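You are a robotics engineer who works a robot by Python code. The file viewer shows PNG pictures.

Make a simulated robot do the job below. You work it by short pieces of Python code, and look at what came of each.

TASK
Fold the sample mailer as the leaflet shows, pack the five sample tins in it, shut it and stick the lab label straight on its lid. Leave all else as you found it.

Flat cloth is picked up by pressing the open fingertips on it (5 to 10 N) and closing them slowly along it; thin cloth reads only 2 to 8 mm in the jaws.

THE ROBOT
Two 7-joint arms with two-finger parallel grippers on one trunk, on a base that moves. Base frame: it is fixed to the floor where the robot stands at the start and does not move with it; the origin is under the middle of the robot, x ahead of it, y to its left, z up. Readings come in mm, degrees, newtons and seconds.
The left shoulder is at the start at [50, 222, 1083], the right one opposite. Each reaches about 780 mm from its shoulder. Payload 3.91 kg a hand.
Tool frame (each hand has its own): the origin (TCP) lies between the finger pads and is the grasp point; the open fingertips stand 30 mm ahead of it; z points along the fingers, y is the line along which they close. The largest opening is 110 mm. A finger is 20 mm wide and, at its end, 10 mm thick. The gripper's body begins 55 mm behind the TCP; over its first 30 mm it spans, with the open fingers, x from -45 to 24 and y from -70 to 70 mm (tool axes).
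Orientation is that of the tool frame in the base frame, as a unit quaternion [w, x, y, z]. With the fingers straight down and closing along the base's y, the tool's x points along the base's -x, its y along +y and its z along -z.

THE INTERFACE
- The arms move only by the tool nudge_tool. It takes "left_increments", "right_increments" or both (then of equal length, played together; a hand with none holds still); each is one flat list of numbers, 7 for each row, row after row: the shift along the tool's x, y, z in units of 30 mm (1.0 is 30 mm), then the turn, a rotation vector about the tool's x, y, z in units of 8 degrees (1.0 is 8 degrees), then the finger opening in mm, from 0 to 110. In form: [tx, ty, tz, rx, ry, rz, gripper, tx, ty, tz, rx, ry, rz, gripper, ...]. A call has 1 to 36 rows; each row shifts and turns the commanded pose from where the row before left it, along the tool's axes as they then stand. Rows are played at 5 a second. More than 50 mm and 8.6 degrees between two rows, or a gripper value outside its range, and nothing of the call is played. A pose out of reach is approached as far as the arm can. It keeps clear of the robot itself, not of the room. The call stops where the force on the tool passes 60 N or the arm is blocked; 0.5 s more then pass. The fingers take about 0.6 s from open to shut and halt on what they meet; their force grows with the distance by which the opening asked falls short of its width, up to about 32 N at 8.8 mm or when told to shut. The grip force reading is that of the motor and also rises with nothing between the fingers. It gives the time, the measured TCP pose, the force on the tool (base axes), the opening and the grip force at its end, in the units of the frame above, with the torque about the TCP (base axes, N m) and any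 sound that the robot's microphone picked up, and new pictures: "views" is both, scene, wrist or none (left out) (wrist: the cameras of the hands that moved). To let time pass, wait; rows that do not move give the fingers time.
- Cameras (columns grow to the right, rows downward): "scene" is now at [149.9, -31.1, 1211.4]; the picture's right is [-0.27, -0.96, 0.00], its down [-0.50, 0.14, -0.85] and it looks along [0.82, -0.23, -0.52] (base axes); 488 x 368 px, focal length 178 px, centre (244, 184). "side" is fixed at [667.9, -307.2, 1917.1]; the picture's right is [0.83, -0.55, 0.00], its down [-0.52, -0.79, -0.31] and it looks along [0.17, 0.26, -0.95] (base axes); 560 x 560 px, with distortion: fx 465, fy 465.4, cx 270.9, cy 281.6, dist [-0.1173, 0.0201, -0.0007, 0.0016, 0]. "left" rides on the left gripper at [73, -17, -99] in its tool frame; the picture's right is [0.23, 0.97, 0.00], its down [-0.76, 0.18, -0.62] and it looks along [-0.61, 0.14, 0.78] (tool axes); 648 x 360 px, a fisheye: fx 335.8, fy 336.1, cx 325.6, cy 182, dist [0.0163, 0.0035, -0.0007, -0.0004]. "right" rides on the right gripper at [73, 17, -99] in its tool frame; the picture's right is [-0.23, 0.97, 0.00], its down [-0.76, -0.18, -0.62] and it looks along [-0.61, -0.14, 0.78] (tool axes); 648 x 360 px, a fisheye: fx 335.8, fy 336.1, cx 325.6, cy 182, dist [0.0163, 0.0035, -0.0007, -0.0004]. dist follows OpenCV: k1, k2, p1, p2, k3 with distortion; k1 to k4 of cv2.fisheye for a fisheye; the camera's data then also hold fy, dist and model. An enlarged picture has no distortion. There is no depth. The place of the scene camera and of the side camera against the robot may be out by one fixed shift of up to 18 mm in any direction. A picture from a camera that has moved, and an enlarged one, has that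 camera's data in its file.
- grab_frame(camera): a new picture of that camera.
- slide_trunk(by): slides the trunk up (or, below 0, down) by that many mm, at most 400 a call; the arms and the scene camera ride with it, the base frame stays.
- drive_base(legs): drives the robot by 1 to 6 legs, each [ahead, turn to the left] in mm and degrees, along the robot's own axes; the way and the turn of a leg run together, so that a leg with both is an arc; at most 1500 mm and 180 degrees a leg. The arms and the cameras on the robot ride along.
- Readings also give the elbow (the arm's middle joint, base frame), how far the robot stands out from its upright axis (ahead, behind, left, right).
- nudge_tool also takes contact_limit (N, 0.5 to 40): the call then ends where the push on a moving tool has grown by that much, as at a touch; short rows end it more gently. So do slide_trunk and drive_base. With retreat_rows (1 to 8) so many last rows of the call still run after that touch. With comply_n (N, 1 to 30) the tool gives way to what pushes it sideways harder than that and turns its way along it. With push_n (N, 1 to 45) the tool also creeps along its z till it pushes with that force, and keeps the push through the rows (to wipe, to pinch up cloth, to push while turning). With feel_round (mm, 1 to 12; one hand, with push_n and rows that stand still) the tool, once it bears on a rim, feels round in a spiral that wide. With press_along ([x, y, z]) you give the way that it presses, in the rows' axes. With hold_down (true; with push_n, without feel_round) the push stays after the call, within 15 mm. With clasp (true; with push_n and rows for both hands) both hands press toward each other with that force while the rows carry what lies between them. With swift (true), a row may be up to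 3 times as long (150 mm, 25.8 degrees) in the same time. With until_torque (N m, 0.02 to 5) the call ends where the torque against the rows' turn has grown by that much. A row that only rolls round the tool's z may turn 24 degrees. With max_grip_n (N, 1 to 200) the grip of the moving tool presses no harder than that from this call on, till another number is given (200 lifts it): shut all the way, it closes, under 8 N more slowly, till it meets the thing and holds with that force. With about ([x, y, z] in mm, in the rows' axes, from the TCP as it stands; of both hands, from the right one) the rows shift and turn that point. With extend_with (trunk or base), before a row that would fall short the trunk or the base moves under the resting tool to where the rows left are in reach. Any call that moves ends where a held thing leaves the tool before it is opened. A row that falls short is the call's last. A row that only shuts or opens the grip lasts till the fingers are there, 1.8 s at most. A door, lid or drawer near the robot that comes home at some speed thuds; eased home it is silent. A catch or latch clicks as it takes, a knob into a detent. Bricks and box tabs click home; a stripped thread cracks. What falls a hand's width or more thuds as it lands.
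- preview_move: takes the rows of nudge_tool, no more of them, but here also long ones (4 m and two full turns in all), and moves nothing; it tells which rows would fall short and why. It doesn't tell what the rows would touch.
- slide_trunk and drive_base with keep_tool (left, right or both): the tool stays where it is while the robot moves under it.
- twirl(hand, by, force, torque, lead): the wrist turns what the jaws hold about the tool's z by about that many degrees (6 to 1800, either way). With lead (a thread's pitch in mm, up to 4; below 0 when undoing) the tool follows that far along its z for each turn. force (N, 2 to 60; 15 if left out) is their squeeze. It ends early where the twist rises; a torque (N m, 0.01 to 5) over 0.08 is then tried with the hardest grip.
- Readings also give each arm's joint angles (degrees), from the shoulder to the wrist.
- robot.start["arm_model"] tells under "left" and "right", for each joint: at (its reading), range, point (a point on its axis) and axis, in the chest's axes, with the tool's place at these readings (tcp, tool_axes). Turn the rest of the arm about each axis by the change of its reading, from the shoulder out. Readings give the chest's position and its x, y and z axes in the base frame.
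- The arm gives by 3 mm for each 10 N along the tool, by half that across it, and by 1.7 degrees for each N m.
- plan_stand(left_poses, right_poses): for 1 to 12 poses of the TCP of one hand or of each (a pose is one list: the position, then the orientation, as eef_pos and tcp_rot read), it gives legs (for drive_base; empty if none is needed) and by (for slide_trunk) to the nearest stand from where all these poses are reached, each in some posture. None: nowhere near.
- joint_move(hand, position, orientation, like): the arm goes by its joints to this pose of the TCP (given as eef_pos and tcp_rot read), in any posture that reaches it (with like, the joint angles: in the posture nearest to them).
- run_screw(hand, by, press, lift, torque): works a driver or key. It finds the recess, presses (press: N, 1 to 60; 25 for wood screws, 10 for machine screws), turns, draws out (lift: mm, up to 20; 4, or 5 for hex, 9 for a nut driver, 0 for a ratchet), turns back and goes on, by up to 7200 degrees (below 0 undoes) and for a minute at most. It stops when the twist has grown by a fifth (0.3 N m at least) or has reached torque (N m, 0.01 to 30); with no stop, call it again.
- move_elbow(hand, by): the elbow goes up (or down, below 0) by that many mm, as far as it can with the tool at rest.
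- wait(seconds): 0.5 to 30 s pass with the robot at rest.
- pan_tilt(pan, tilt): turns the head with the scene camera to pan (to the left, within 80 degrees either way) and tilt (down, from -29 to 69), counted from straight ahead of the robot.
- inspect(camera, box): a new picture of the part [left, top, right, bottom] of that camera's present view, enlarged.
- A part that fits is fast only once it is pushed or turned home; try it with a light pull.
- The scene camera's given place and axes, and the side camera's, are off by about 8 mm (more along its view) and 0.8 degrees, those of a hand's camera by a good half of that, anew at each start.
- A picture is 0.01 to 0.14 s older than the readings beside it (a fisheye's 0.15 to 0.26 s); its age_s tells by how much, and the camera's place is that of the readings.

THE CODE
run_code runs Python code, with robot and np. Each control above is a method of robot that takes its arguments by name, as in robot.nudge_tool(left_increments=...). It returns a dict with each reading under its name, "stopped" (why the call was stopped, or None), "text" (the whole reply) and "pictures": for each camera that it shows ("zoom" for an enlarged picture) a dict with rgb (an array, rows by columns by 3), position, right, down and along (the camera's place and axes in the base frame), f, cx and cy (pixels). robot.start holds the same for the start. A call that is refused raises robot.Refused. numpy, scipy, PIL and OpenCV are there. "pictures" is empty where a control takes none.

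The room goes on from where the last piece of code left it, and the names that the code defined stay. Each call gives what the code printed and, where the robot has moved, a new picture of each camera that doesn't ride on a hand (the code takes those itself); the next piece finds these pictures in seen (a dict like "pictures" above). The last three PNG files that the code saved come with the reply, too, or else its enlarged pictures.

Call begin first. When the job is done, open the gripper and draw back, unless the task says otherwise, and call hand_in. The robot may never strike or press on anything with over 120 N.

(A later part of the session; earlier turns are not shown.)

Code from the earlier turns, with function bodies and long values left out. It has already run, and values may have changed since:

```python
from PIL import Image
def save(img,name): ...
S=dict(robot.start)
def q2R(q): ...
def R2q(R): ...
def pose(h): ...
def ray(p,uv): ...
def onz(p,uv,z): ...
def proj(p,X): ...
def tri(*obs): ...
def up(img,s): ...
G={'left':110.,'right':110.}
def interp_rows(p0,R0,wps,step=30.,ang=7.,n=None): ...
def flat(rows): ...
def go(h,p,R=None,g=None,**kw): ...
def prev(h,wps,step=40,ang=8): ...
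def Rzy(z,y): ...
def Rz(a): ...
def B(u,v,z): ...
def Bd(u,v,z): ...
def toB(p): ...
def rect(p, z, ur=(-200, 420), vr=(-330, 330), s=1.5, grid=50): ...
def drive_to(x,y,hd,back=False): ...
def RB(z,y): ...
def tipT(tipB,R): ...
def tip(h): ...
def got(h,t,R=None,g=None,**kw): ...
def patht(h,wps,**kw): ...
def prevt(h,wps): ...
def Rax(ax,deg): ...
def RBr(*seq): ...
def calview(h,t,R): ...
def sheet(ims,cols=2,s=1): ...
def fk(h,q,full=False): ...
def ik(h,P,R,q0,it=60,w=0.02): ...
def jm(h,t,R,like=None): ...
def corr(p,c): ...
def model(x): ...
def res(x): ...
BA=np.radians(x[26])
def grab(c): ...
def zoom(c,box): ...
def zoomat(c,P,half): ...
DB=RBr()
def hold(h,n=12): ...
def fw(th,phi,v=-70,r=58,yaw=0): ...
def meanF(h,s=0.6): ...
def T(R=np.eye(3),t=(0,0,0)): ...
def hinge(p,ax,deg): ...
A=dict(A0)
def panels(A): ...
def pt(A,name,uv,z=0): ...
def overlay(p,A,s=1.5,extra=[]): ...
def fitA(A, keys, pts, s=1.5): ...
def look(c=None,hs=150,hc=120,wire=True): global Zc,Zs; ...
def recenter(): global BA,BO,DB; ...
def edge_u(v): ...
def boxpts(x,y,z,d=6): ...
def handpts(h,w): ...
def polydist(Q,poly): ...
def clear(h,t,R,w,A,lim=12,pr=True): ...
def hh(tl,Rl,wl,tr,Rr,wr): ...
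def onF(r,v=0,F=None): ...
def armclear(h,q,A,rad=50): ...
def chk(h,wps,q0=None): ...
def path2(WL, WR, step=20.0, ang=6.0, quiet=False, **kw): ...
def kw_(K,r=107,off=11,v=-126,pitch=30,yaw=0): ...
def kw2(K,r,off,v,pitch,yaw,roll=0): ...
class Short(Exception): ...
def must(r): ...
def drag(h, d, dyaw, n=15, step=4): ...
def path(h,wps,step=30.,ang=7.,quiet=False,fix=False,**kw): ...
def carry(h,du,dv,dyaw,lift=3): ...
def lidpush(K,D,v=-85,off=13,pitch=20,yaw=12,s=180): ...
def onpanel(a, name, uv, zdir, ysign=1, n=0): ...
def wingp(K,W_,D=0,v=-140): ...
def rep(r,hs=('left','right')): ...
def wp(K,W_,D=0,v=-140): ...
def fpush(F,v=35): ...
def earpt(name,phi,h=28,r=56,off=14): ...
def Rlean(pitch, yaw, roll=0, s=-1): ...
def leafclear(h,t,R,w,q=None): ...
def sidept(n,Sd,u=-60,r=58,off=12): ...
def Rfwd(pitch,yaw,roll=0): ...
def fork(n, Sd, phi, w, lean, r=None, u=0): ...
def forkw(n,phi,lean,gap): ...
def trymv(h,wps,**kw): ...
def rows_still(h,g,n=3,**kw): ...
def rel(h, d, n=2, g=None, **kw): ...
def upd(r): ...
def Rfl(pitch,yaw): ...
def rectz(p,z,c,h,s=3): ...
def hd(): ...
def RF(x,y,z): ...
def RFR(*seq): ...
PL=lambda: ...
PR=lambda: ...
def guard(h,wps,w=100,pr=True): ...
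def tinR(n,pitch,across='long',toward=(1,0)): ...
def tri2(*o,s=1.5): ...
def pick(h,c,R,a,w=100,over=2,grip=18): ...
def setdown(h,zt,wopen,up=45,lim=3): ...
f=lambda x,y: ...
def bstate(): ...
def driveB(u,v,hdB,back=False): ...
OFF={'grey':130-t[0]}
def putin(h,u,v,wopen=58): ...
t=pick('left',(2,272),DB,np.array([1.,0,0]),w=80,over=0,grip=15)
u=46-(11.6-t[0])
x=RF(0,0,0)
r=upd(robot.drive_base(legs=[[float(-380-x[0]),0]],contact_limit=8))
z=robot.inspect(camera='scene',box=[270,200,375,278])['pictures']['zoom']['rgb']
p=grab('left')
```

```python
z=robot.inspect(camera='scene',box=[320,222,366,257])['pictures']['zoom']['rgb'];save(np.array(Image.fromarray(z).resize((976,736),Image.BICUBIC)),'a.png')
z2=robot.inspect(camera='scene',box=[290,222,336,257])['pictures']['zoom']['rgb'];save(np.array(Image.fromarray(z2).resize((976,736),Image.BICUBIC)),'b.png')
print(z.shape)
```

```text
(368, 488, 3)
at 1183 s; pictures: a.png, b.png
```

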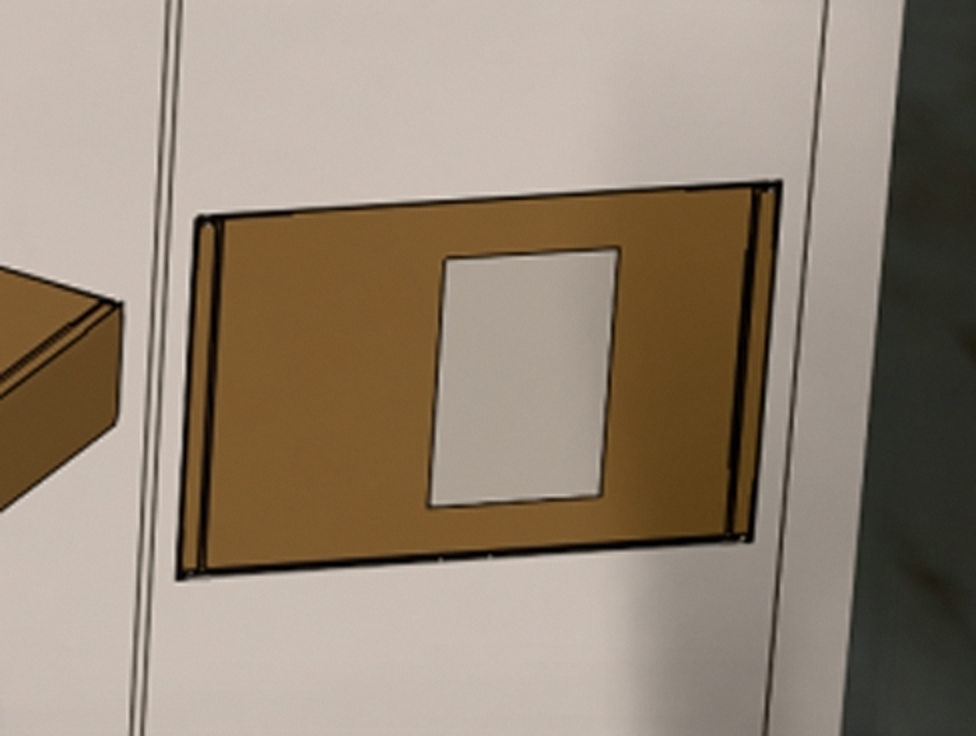

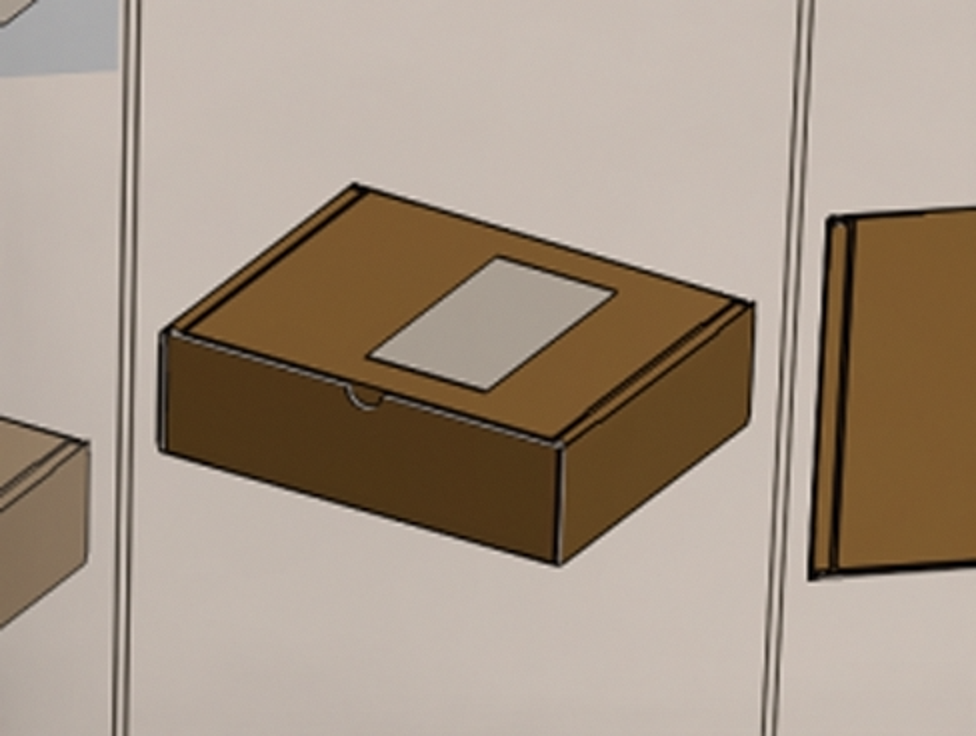

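```python
import cv2
H=cv2.getPerspectiveTransform(np.float32([(196,215),(781,181),(752,542),(177,580)]),np.float32([(84,127.5),(84,-127.5),(-84,-127.5),(-84,127.5)]))
L=cv2.perspectiveTransform(np.float32([[(445,258),(620,247),(601,495),(429,508)]]),H)[0];print(L,L.mean(0))
H=cv2.getPerspectiveTransform(np.float32([(355,184),(755,303),(562,444),(163,329)]),np.float32([(84,127.5),(84,-127.5),(-84,-127.5),(-84,127.5)]))
L=cv2.perspectiveTransform(np.float32([[(497,256),(617,291),(486,391),(366,356)]]),H)[0];print(L,L.mean(0))
t=pick('left',(103,954),DB,np.array([1.,0,0]),w=80,over=0,grip=20);print(t)
assert 48<S['left_width']<55
OFF['blue']=113-t[0]
must(patht('left',[(t+[0,5,60],DB,0),(RF(280,280,950),RFR(('z',-10)),0)],step=22,quiet=True))
print(S['left_width'],OFF)
```

```text
[[ 57.72  18.15]
 [ 58.   -58.48]
 [-57.04 -58.05]
 [-57.91  18.12]] [  0.19 -20.06]
[[ 59.32  19.94]
 [ 59.76 -56.47]
 [-57.31 -58.62]
 [-57.11  18.42]] [  1.17 -19.18]
 left tip=[103.  953.6 799.5] z=[-0. -0. -1.] y=[-0.01  1.   -0.  ] F=[-1.1 -0.7  1.3] w=80.4 g=0.1 J=[62, 48, -79, 90, 71, -80, 46] elb=[-108. 1145. 1071.]
  STOP: stopped in row 13 (left hand): the force on the tool changed by as much as was asked; the commanded pose now lies on the row's lin
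  TXT: ['stops so far: 2']
table z 799.500239891569
 left tip=[103.  953.9 803.7] z=[-0. -0. -1.] y=[-0.01  1.   -0.  ] F=[ 0.   0.3 -0.3] w=51.2 g=18.9 J=[62, 48, -79, 90, 72, -81, 46] elb=[-109. 1142. 1076.]
  TXT: ['stops so far: 2']
[103.01 953.87 803.7 ]
51.2 {'grey': np.float64(9.45845580362625), 'blue': np.float64(9.992425209955485)}
at 1194 s; pictures: scene, side
```

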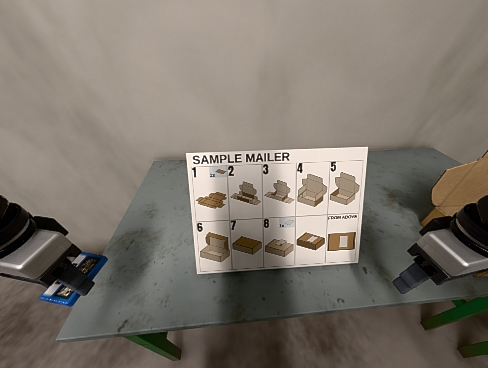

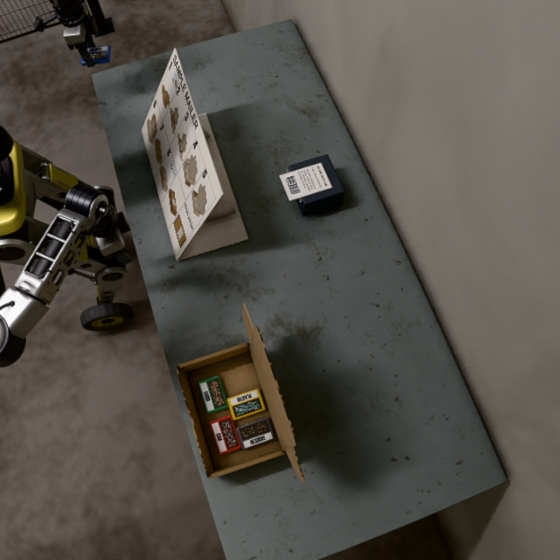

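```python
r=upd(robot.drive_base(legs=[[-240,0],[0,-86]]));bstate()
x=RF(0,0,0);hB=S['robot x, y, heading'][2]-np.degrees(BA)
r=upd(robot.drive_base(legs=[[0,float(-90-hB)],[float(x[1]+20),0]]));bstate()
hB=S['robot x, y, heading'][2]-np.degrees(BA)
r=upd(robot.drive_base(legs=[[0,float(-hB)]]));bstate()
x=RF(0,0,0)
r=upd(robot.drive_base(legs=[[float(-340-x[0]),0]],contact_limit=8));bstate();rep(r,('left','right'))
must(patht('left',[((-10,200,930),DB,0),((10,69,910),DB,0)],step=20,quiet=True,fix=True))
p=grab('left'); save(rectz(p,820,(20,50),90,4),'a.png');save(rectz(p,803,(20,50),90,4),'b.png')
```

```text
axis B [-610.  745.] hd B -86.9 chest z 1170.5 [329.0, 293.0, 577.0, 580.0] None
axis B [-601.  -12.] hd B -89.1 chest z 1171.0 [329.0, 293.0, 577.0, 580.0] None
axis B [-605.  -13.] hd B -1.9 chest z 1171.0 [329.0, 293.0, 577.0, 580.0] None
axis B [-340.  -20.] hd B -1.4 chest z 1171.0 [329.0, 293.0, 577.0, 580.0] None
 left tip=[-56.6 251.7 948.3] z=[ 0.01  0.   -1.  ] y=[0.19 0.98 0.  ] F=[-0.2 -0.1 -0.6] w=51.2 g=18.5 J=[67, 81, -67, 141, 88, -93, 49] elb=[-218.  492. 1152.]
 right tip=[ -68.  -329.2  939.1] z=[ 0. -0. -1.] y=[-0.15  0.99 -0.  ] F=[0.9 0.5 0.2] w=60.2 g=0.2 J=[74, 86, -77, 138, 87, -89, 42] elb=[-265. -540. 1164.]
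  TXT: ['stops so far: 2']
at 1217 s; pictures: scene, side, a.png, b.png
```

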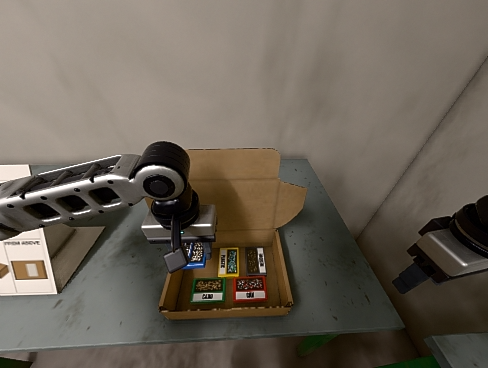

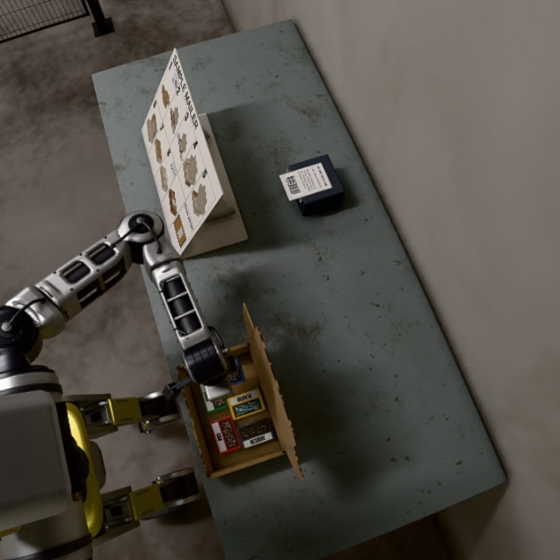

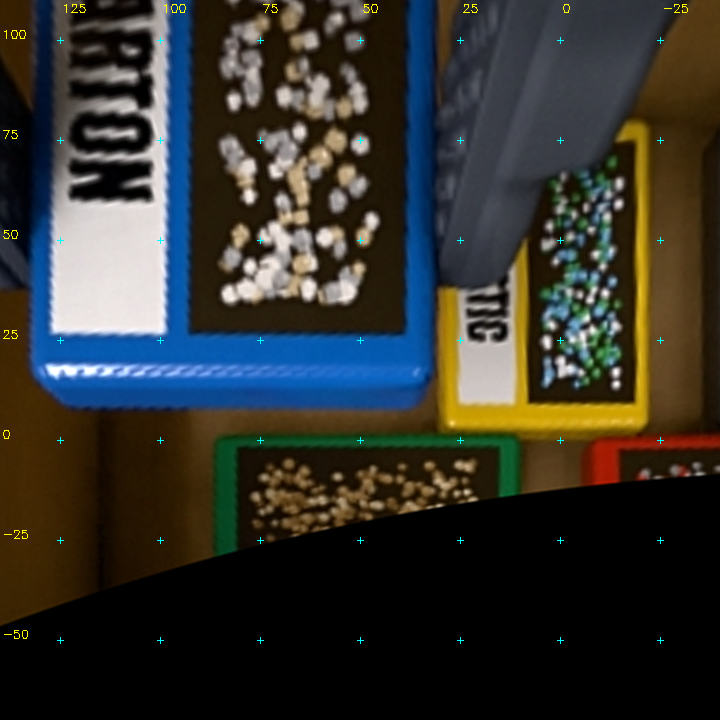

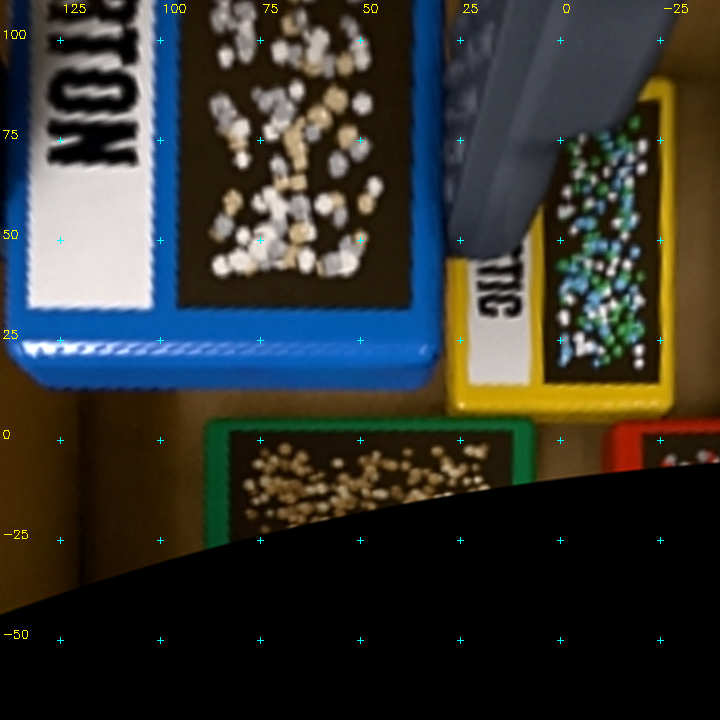

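```python
A['du']=6
guard('left',[((34,70.5,890),DB),((34,70.5,805),DB)])
clear('left',(34,70.5,805),DB,57,A,lim=20)
putin('left',34,70.5,57)
must(patht('left',[((-20,200,940),DB,60),((-50,270,940),DB,60)],step=22,quiet=True))
look()
```

```text
[ 34.  70. 890.] [ 67  34 -77 114  73 -98  78] e 0 elb [ -42.  347. 1078.]
   [ 34.  70. 805.] [ 60  33 -83 108  63 -88  75] e 0 elb [ -57.  344. 1043.]
   margins [102  56  64  27  90  16  91] min elbow z 1043 max elbow u -42 leaflet 110 forearm-lid 19
   clear left [ 34.  70. 805.] [('fing', 'table', 5), ('fing', 'base', 2), ('fing', 'KL', 9), ('fing', 'SL', 12), ('fing', 'IL', 5), ('body', 'K', 19), ('body', 'D', 14), ('body', 'KL', 14), ('body', 'SL', 11), ('body', 'IL', 11), ('body', 'WL', 14)]
 left tip=[ 34.5  69.3 806.3] z=[-0. -0. -1.] y=[ 0.  1. -0.] F=[-0.2 -0.1  0.6] w=51.2 g=18.1 J=[59, 33, -82, 108, 63, -89, 75] elb=[ -57.  344. 1040.]
  STOP: stopped in row 13 (left hand): the force on the tool changed by as much as was asked; the commanded pose now lies on the row's lin
  TXT: ['stops so far: 2']
 left tip=[ 34.5  69.3 806.3] z=[-0. -0. -1.] y=[ 0.  1. -0.] F=[ 0.5 -0.4  0.5] w=57.2 g=0.1 J=[59, 33, -82, 108, 63, -89, 75] elb=[ -57.  344. 1040.]
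  TXT: ['stops so far: 2']
at 1230 s; pictures: scene, side, a.png, b.png
```

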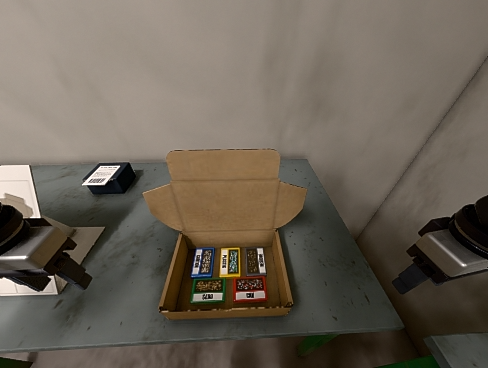

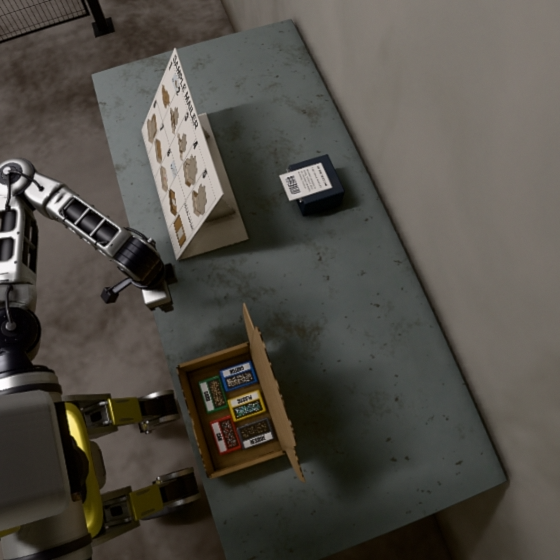

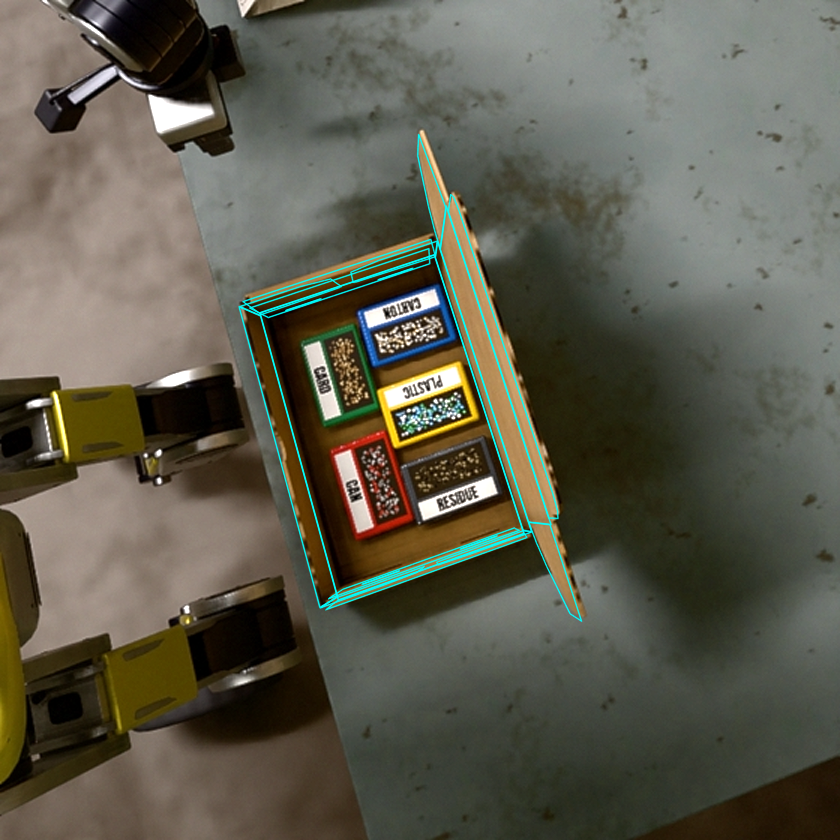

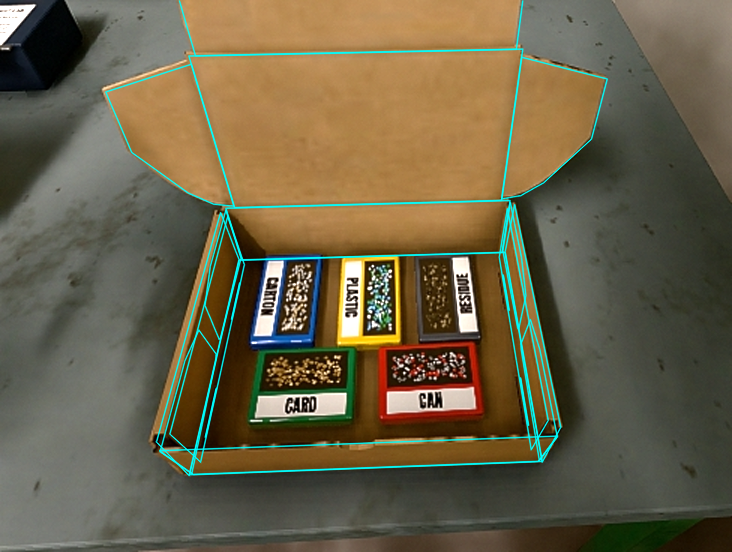

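```python
A.update(du=6.5,dv=1)
Zs=zoomat('side',B(70,0,960),200);Zc=zoomat('scene',B(70,0,960),170)
save(overlay(Zs,A),'a.png');save(overlay(Zc,A),'b.png')
```

```text
at 1230 s; pictures: a.png, b.png
```

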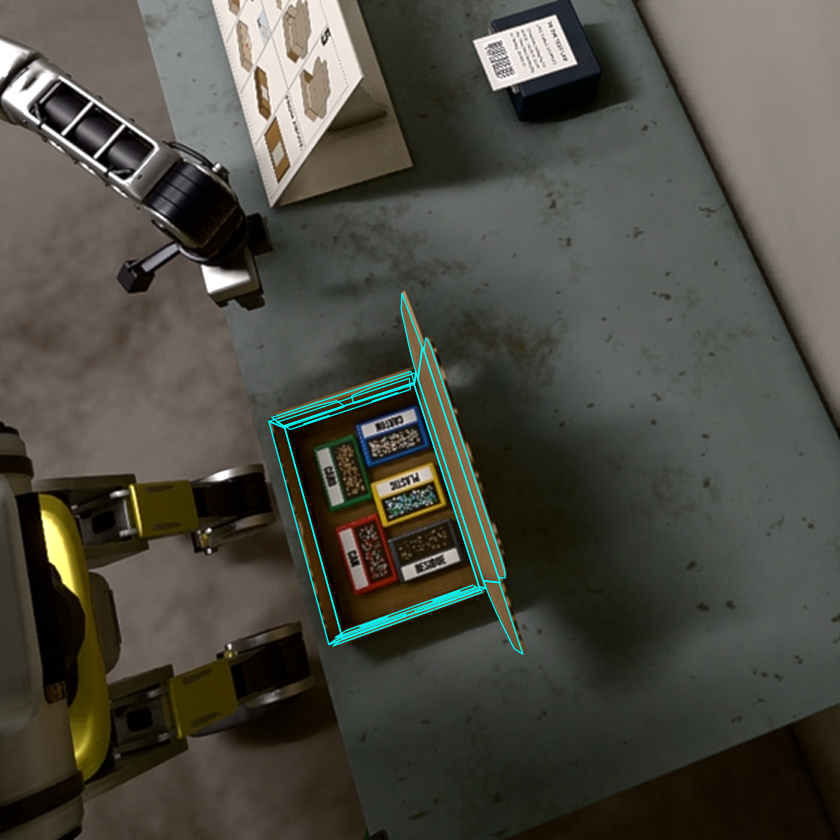

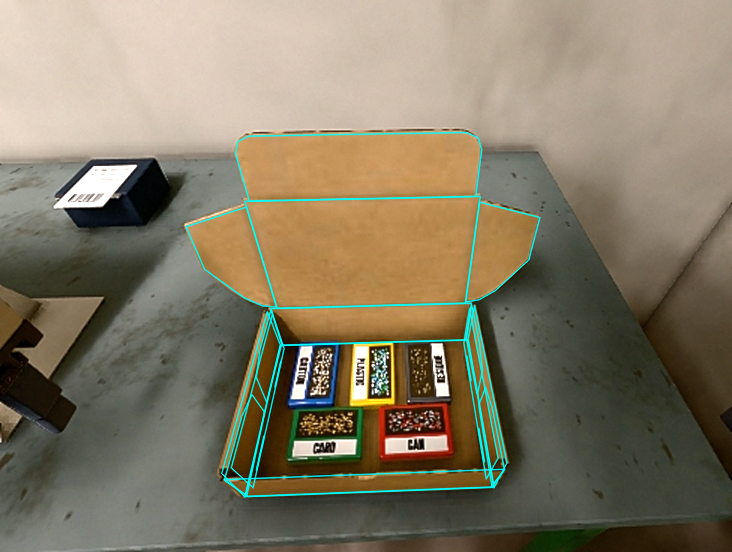

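```python
def wingpose(s,W,tau=45,ys=1,back=0,uv=(262,150),a0=None):
    a=dict(A if a0 is None else a0);n='WL' if s>0 else 'WR';a[n]=W
    zd=np.array([-np.cos(np.radians(tau)),-s*np.sin(np.radians(tau))])
    return onpanel(a,n,np.array([uv[0],s*uv[1]])-back*zd,zd,ys)
for h,s in(('left',1),('right',-1)):
    for ys in(1,-1):
        t,R=wingpose(s,0,ys=ys);print(h,ys,'cam dir',np.round((Rz(BA).T@R)[:,0],2))
        t0=wingpose(s,0,ys=ys,back=60)
        guard(h,[((20,s*240,1020),Rlean(65,0,0,s)),t0]+[wingpose(s,W,ys=ys) for W in(0,33,66,100)])
```

```text
left 1 cam dir [ 0.05 -0.71  0.71]
   [  20  240 1020] [ 68  81 -56 118 112 -86  39] e 0 elb [-215.  490. 1159.]
   [ 105.  193. 1023.] [ 70  66 -63  94 124 -81 119] e 0 elb [-146.  461. 1134.]
   [102. 151. 981.] [ 66  62 -66  98 120 -72 121] e 0 elb [-135.  452. 1118.]
   [ 83. 145. 982.] [ 66  76 -70 125  94 -49 170] e 0 elb [-192.  482. 1142.]
   [ 71. 131. 983.] [ 33  56 -34 142  47 -82 171] e 2 elb [-171.  438. 1035.]
   [ 68. 111. 983.] [   7  -22  -20  139  -43 -107  171] e 20 elb [-236.   81.  904.]
   margins [73  1 77  1 40  1  1] min elbow z 897 max elbow u -135 leaflet 55 forearm-lid 127
left -1 cam dir [-0.05  0.71 -0.71]
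   [  20  240 1020] [ 68  81 -56 118 112 -86  39] e 0 elb [-215.  490. 1159.]
   [ 105.  193. 1023.] [ 62  63 -51  94 120 -85 -59] e 0 elb [-144.  456. 1115.]
   [102. 151. 981.] [ 58  60 -54  98 115 -77 -57] e 0 elb [-136.  446. 1096.]
   [ 83. 145. 982.] [ 55  74 -57 125  92 -52 -10] e 0 elb [-193.  480. 1126.]
   [ 71. 131. 983.] [ 56  66 -60 142  50 -72  53] e 0 elb [-159.  461. 1105.]
   [ 68. 111. 983.] [  62   37  -69  139   34 -114   90] e 4 elb [ -58.  359. 1064.]
   margins [102  60  78   1  44   1  82] min elbow z 1064 max elbow u -58 leaflet 28 forearm-lid 127
right 1 cam dir [-0.05 -0.71 -0.71]
   [  20 -240 1020] [ 80  71 -69 119 110 -83  47] e 0 elb [-190. -522. 1161.]
   [ 105. -191. 1023.] [ 70  56 -62  95 119 -79 -54] e 0 elb [-130. -486. 1121.]
   [ 102. -149.  981.] [ 66  52 -65  98 114 -72 -52] e 0 elb [-119. -473. 1102.]
   [  83. -143.  982.] [ 67  63 -70 124  84 -52   1] e 0 elb [-162. -505. 1122.]
   [  71. -129.  983.] [ 68  52 -74 139  46 -76  61] e 0 elb [-116. -472. 1106.]
   [  68. -109.  983.] [  71   26  -79  132   37 -114   97] e 2 elb [ -36. -361. 1087.]
   margins [90 49 68  5 45  1 75] min elbow z 1087 max elbow u -36 leaflet 438 forearm-lid 127
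right -1 cam dir [0.05 0.71 0.71]
   [  20 -240 1020] [ 80  71 -69 119 110 -83  47] e 0 elb [-190. -522. 1161.]
   [ 105. -191. 1023.] [ 81  58 -76  95 125 -74 122] e 0 elb [-132. -491. 1150.]
   [ 102. -149.  981.] [ 77  54 -79  98 121 -66 124] e 0 elb [-117. -479. 1133.]
   [  83. -143.  982.] [ 82  65 -87 124  87 -46 171] e 0 elb [-159. -508. 1153.]
   [  71. -129.  983.] [  25   22  -26  139   30 -105  171] e 4 elb [-165. -352.  928.]
   [  68. -109.  983.] [   6  -22  -29  131  -48 -105  171] e 40 elb [-248. -124.  904.]
   margins [72  1 60  5 39  1  1] min elbow z 898 max elbow u -117 leaflet 437 forearm-lid 127
at 1230 s; pictures: none, as the robot has not moved
```

```python
r=upd(robot.slide_trunk(by=55));print(S['chest position'])
YS={'left':-1,'right':1}
for tau,uv in((20,(268,160)),(30,(266,156))):
  for h,s in(('left',1),('right',-1)):
    ys=YS[h]
    t0=wingpose(s,0,tau,ys,60,uv)
    guard(h,[((20,s*220,1050),RBr(('z',-s*45))),t0]+[wingpose(s,W,tau,ys,0,uv) for W in(0,33,66,98)])
  for W in(0,50,98):
    a=dict(A,WL=W,WR=W);l=wingpose(1,W,tau,-1,0,uv);r_=wingpose(-1,W,tau,1,0,uv)
    print(W,hh(*l,5,*r_,5));clear('left',*l,5,a,lim=25)
```

```text
[277.8, -147.2, 1228.5]
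   [  20  220 1050] [  73   63  -61  124   91 -105   16] e 0 elb [-131.  454. 1193.]
   [ 107.  182. 1043.] [ 69  54 -58  99  98 -95 -44] e 0 elb [ -98.  427. 1172.]
   [103. 161. 987.] [ 64  52 -61 100  92 -88 -44] e 0 elb [-100.  421. 1149.]
   [ 78. 154. 988.] [ 61  58 -62 117  82 -82  -1] e 0 elb [-124.  441. 1154.]
   [ 62. 135. 990.] [ 62  53 -64 127  68 -89  45] e 0 elb [-106.  424. 1145.]
   [ 59. 110. 990.] [  64   40  -67  126   60 -105   85] e 0 elb [ -62.  372. 1128.]
   margins [97 63 80  8 66 10 87] min elbow z 1128 max elbow u -62 leaflet 96 forearm-lid 96
   [  20 -220 1050] [  82   52  -72  122   92 -103   23] e 0 elb [-106. -472. 1206.]
   [ 107. -180. 1043.] [ 76  45 -67  97  98 -92 -40] e 0 elb [ -83. -447. 1183.]
   [ 103. -159.  987.] [ 70  44 -70  98  93 -85 -39] e 0 elb [ -82. -439. 1158.]
   [  78. -152.  988.] [ 70  48 -72 114  81 -80   5] e 0 elb [-100. -457. 1161.]
   [  62. -133.  990.] [ 70  42 -74 123  68 -88  52] e 0 elb [ -79. -435. 1156.]
   [  59. -108.  990.] [  71   29  -76  119   62 -103   90] e 0 elb [ -43. -378. 1146.]
   margins [88 52 71  7 66 12 82] min elbow z 1146 max elbow u -43 leaflet 443 forearm-lid 96
0 294
   clear left [103. 161. 987.] [('fing', 'WL', 1)]
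50 164
   clear left [ 69. 145. 989.] [('fing', 'WL', 1)]
98 63
   clear left [ 59. 110. 990.] [('fing', 'WL', 1), ('body', 'T', 20)]
   [  20  220 1050] [  73   63  -61  124   91 -105   16] e 0 elb [-131.  454. 1193.]
   [ 106.  187. 1037.] [ 64  58 -56  97 105 -88 -51] e 0 elb [-121.  442. 1164.]
   [102. 157. 985.] [ 59  55 -59  99 100 -81 -50] e 0 elb [-118.  433. 1143.]
   [ 80. 150. 986.] [ 56  64 -60 120  83 -68  -4] e 0 elb [-155.  459. 1156.]
   [ 66. 133. 987.] [ 56  58 -63 133  58 -81  48] e 0 elb [-131.  441. 1141.]
   [ 62. 111. 988.] [  59   39  -67  131   46 -107   86] e 0 elb [ -71.  371. 1109.]
   margins [97 62 80  8 59  8 86] min elbow z 1109 max elbow u -71 leaflet 68 forearm-lid 113
   [  20 -220 1050] [  82   52  -72  122   92 -103   23] e 0 elb [-106. -472. 1206.]
   [ 106. -185. 1037.] [ 71  50 -64  97 104 -85 -46] e 0 elb [-106. -465. 1170.]
   [ 102. -155.  985.] [ 66  47 -67  98  99 -78 -45] e 0 elb [-101. -454. 1147.]
   [  80. -148.  986.] [ 65  54 -70 119  79 -68   3] e 0 elb [-128. -478. 1154.]
   [  66. -131.  987.] [ 65  46 -73 129  56 -83  54] e 0 elb [ -99. -450. 1142.]
   [  62. -109.  988.] [  66   29  -75  125   47 -107   91] e 0 elb [ -50. -375. 1123.]
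   margins [88 52 72  7 60  8 81] min elbow z 1123 max elbow u -50 leaflet 443 forearm-lid 113
0 295
   clear left [102. 157. 985.] [('fing', 'WL', 1)]
50 180
   clear left [ 71. 143. 987.] [('fing', 'WL', 1)]
98 59
   clear left [ 62. 111. 988.] [('fing', 'WL', 1)]
at 1232 s; pictures: scene, side
```

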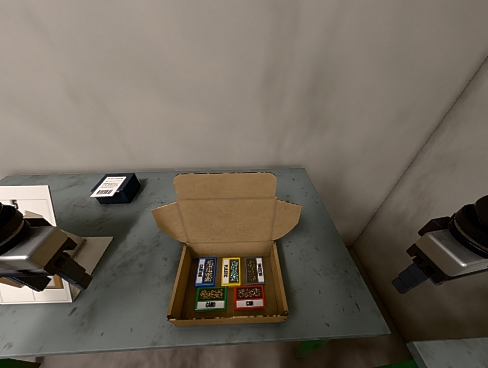

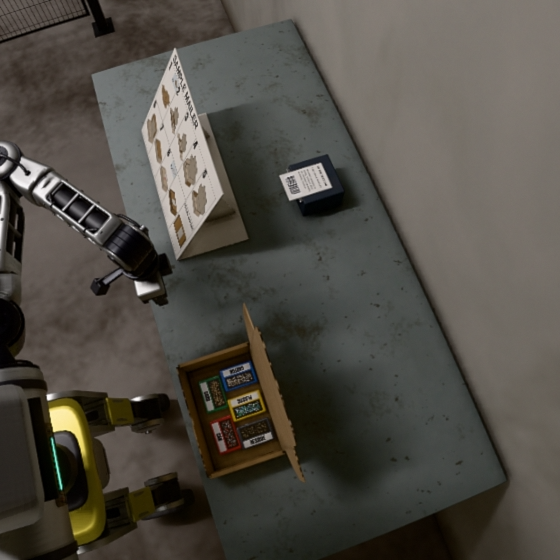

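```python
TAU,UV=25,(265,157)
WP=lambda s,W,back=0,a0=None:wingpose(s,W,TAU,-s,back,UV,a0)
r=path2([((0,230,1055),RBr(('z',-45)),30),(*WP(1,0,65),30)],[((0,-230,1055),RBr(('z',45)),30),(*WP(-1,0,65),30)],step=22)
must(r)
r=path2([(*WP(1,0,65),30)],[(*WP(-1,0,65),30)],quiet=True)
r=path2([(*WP(1,0,0),30)],[(*WP(-1,0,0),30)],step=6,contact_limit=3)
save(sheet([grab('left')['rgb'],grab('right')['rgb']],2,1),'c.png')
Zc=zoomat('scene',B(70,0,980),150);save(overlay(Zc,A),'b.png')
```

```text
left tip=[ 105.8  187.4 1043.2] z=[-0.07 -0.42 -0.9 ] y=[ 1.   -0.   -0.07] F=[0.2 0.4 0. ] w=29.7 g=0.0 J=[67, 56, -56, 98, 101, -92, -48] elb=[-111.  435. 1170.]
 right tip=[ 105.1 -183.1 1041.6] z=[-0.07  0.42 -0.9 ] y=[-1.    0.    0.07] F=[-0.1  0.7 -0.3] w=29.5 g=0.0 J=[75, 49, -67, 97, 102, -87, -43] elb=[ -96. -455. 1184.]
  TXT: ['stops so far: 2']
   err [2.3 1.8]
 left tip=[102.1 156.9 983.3] z=[-0.07 -0.42 -0.9 ] y=[ 1.   -0.   -0.07] F=[-0.2  0.3 -0.8] w=29.7 g=0.1 J=[60, 53, -59, 100, 95, -85, -47] elb=[-110.  426. 1142.]
 right tip=[ 104.2 -157.   984. ] z=[-0.06  0.42 -0.9 ] y=[-1.    0.    0.07] F=[-0.3 -0.4  0.1] w=29.5 g=0.0 J=[69, 45, -70, 97, 96, -81, -43] elb=[ -91. -447. 1155.]
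  TXT: ['stops so far: 2']
   err [1.3 2. ]
at 1239 s; pictures: scene, side, c.png, b.png
```

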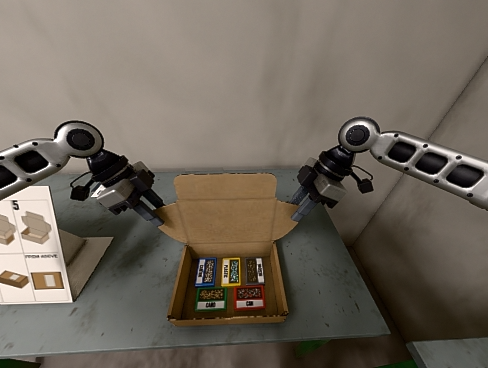

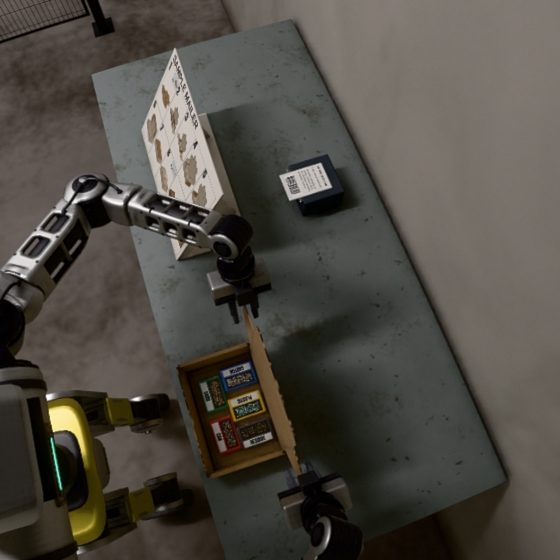

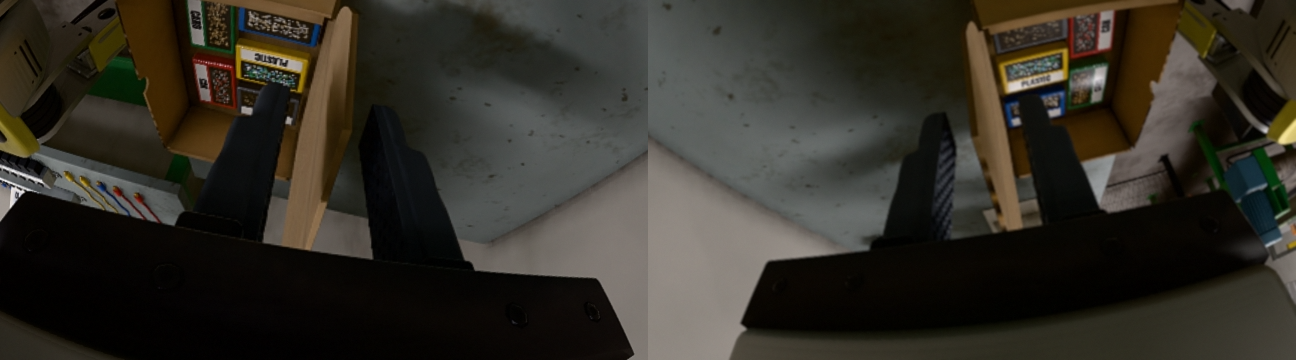

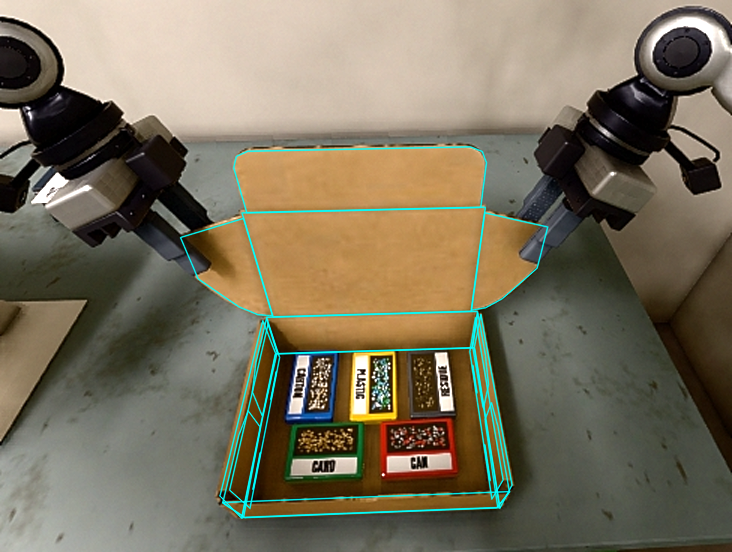

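```python
def ft():
    r=upd(robot.wait(seconds=0.6))
    for h in('left','right'):
        print('  ',h,'tip',np.round(tip(h),1),'F',np.round(np.array(r[h+'_ft_force'])@Rz(BA),1),'M',np.round(np.array(r[h+'_wrist_torque'])@Rz(BA),2),'w',r[h+'_width'])
ft()
G['left']=G['right']=0
r=upd(robot.nudge_tool(left_increments=[0,0,0,0,0,0,0]*5,right_increments=[0,0,0,0,0,0,0]*5,max_grip_n=20));ft()
def swing(Ws):
    r=path2([(*WP(1,W),0) for W in Ws],[(*WP(-1,W),0) for W in Ws],step=8,ang=3.4,quiet=True);ft();return r
must(swing([10,20]));must(swing([30,40,50]))
Zs=zoomat('side',B(50,0,950),170);Zc=zoomat('scene',B(70,0,960),150)
A.update(WL=50,WR=50);save(overlay(Zs,A),'a.png');save(overlay(Zc,A),'b.png')
```

```text
left tip [102.1 157.  983.6] F [ 0.2  0.1 -0.5] M [-0.01 -0.01 -0.03] w 29.7
   right tip [ 104.  -157.1  984.1] F [-0.1 -1.1  1.5] M [ 0.01  0.03 -0.03] w 29.5
   left tip [102.6 157.4 983.5] F [-0.3  0.5 -0.8] M [-0.01 -0.01  0.  ] w 2.2
   right tip [ 104.  -156.6  983.9] F [-0.2  0.  -0.2] M [ 0.01 -0.02  0.05] w 2.4
   left tip [ 88.7 155.6 984.5] F [ 0.2  3.1 -0.8] M [-0.04 -0.02 -0.08] w 2.2
   right tip [  89.4 -154.3  984.9] F [ 0.3 -3.7 -0.3] M [-0.1  -0.04  0.  ] w 2.4
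   left tip [ 70.5 144.3 985.6] F [-0.7 -1.3 -0.8] M [ 0.02  0.05 -0.13] w 2.2
   right tip [  69.2 -139.5  986. ] F [ 0.6 -0.4  1. ] M [-0.08 -0.06  0.1 ] w 2.4
at 1248 s; pictures: scene, side, a.png, b.png
```

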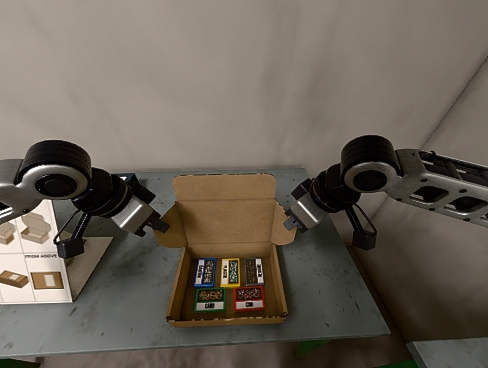

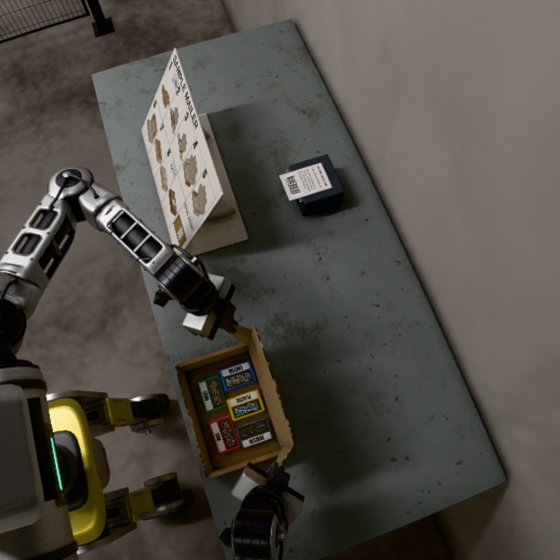

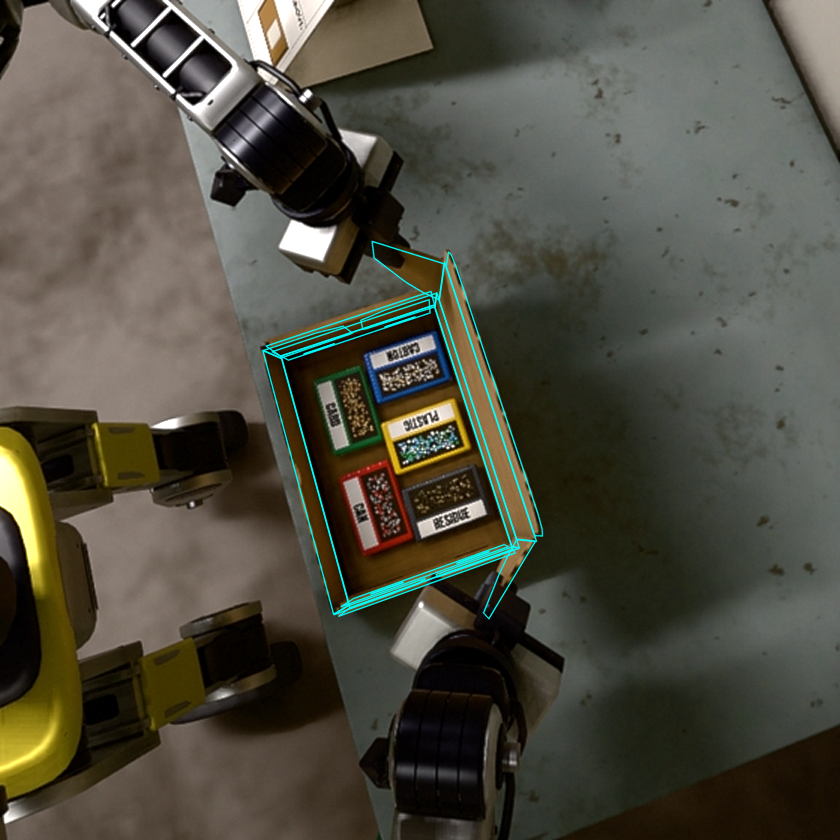

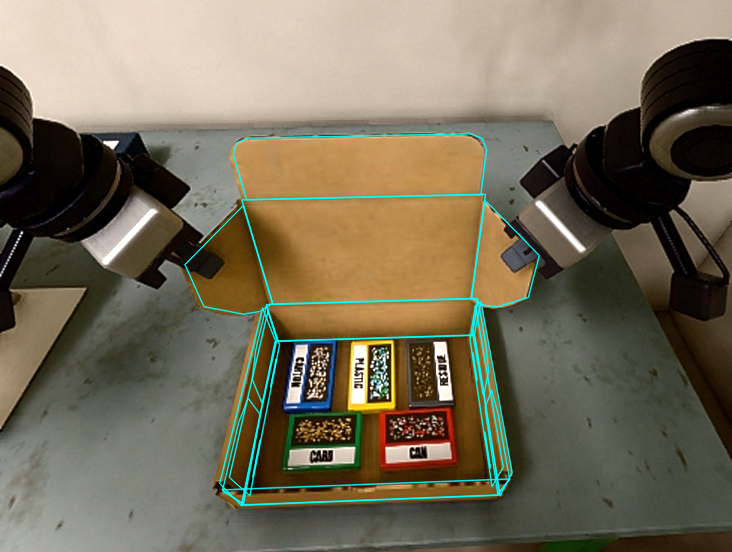

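```python
must(swing([60,70,80]));must(swing([90,98]))
Zs=zoomat('side',B(50,0,950),170);Zc=zoomat('scene',B(70,0,960),150)
A.update(WL=98,WR=98);save(overlay(Zs,A),'a.png');save(overlay(Zc,A),'b.png')
```

```text
left tip [ 63.6 122.  987.6] F [-0.4 -0.6 -1. ] M [-0.04 -0.   -0.11] w 2.2
   right tip [  61.6 -122.4  987.1] F [-0.7  1.6  0.6] M [0.04 0.06 0.15] w 2.4
   left tip [ 59.6 109.5 986.6] F [ 0.5 -2.2 -0.1] M [-0.01  0.01 -0.21] w 2.2
   right tip [  62.3 -108.   986.5] F [0.  2.2 0. ] M [0.1  0.03 0.24] w 2.4
at 1253 s; pictures: scene, side, a.png, b.png
```

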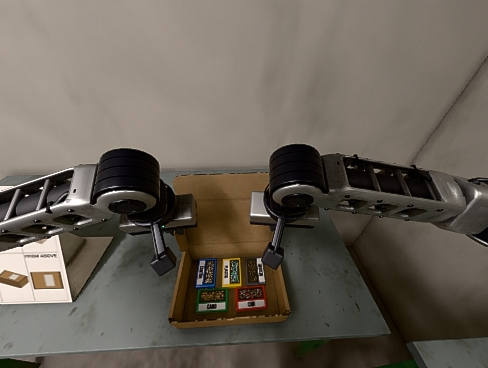

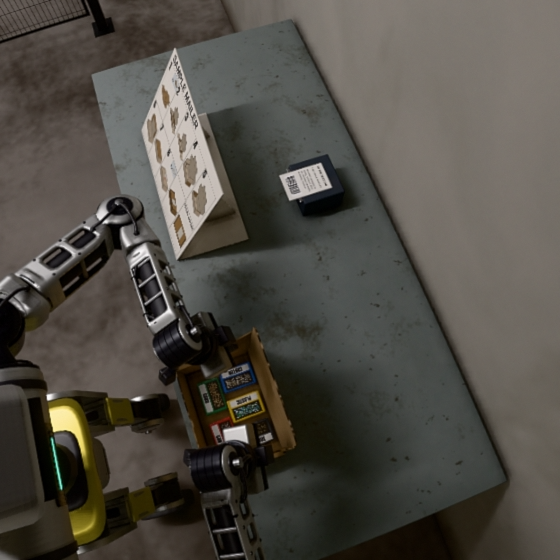

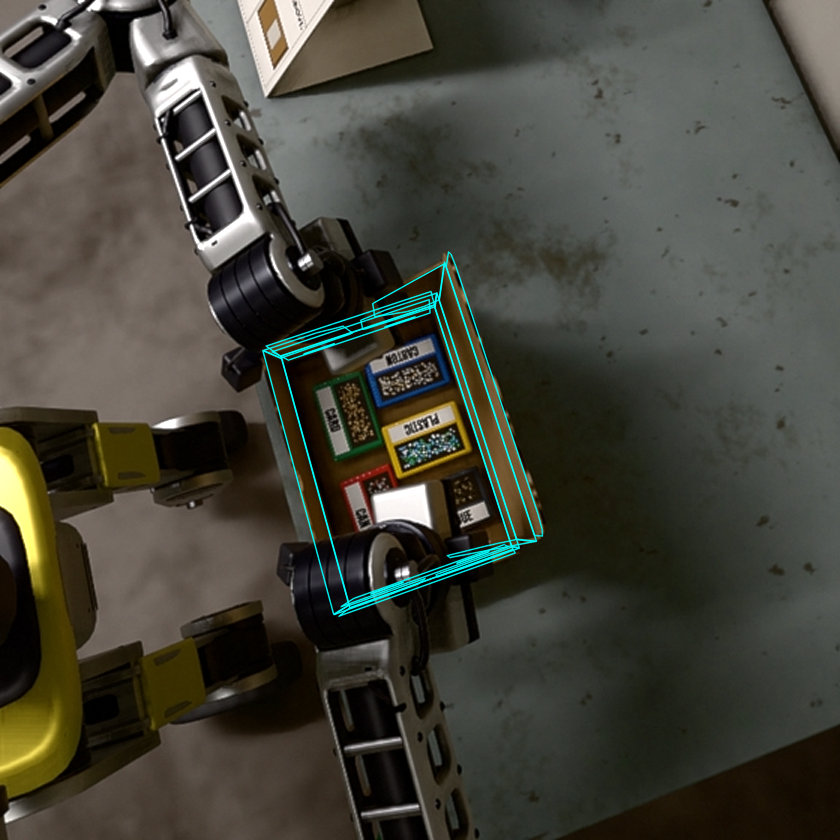

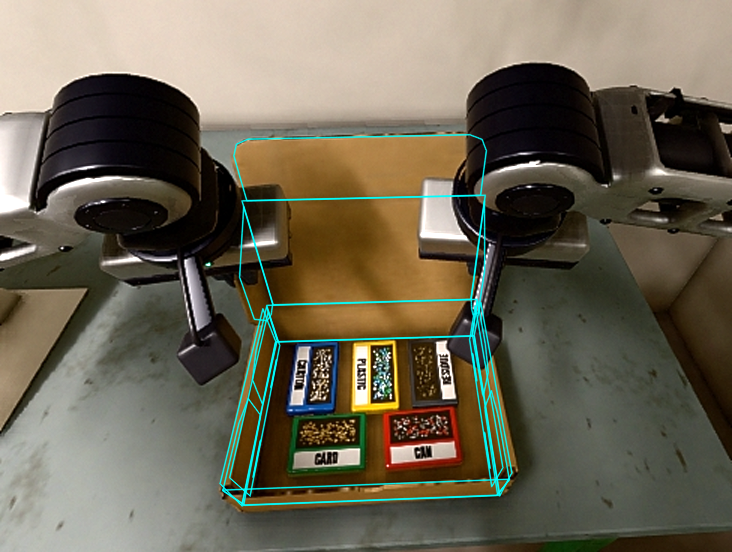

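```python
must(swing([88,78]))
r=upd(robot.nudge_tool(left_increments=[0,0,0,0,0,0,40]*4,right_increments=[0,0,0,0,0,0,40]*4));G['left']=G['right']=40
must(path2([(*WP(1,75,70),40),((-20,250,1050),RBr(('z',-20)),40)],[(*WP(-1,75,70),40),((-20,-250,1050),RBr(('z',20)),40)],step=15,quiet=True))
Zs=zoomat('side',B(50,0,950),170);Zc=zoomat('scene',B(70,0,960),150)
A.update(WL=70,WR=70,dv=-1);save(overlay(Zs,A),'a.png');save(overlay(Zc,A),'b.png')
```

```text
left tip [ 61.  125.5 986.2] F [-1.3 -5.8 -1.9] M [-0.11 -0.11 -0.32] w 2.2
   right tip [  62.1 -122.8  987.1] F [-0.1  4.1  2.4] M [0.03 0.05 0.26] w 2.4
at 1261 s; pictures: scene, side, a.png, b.png
```

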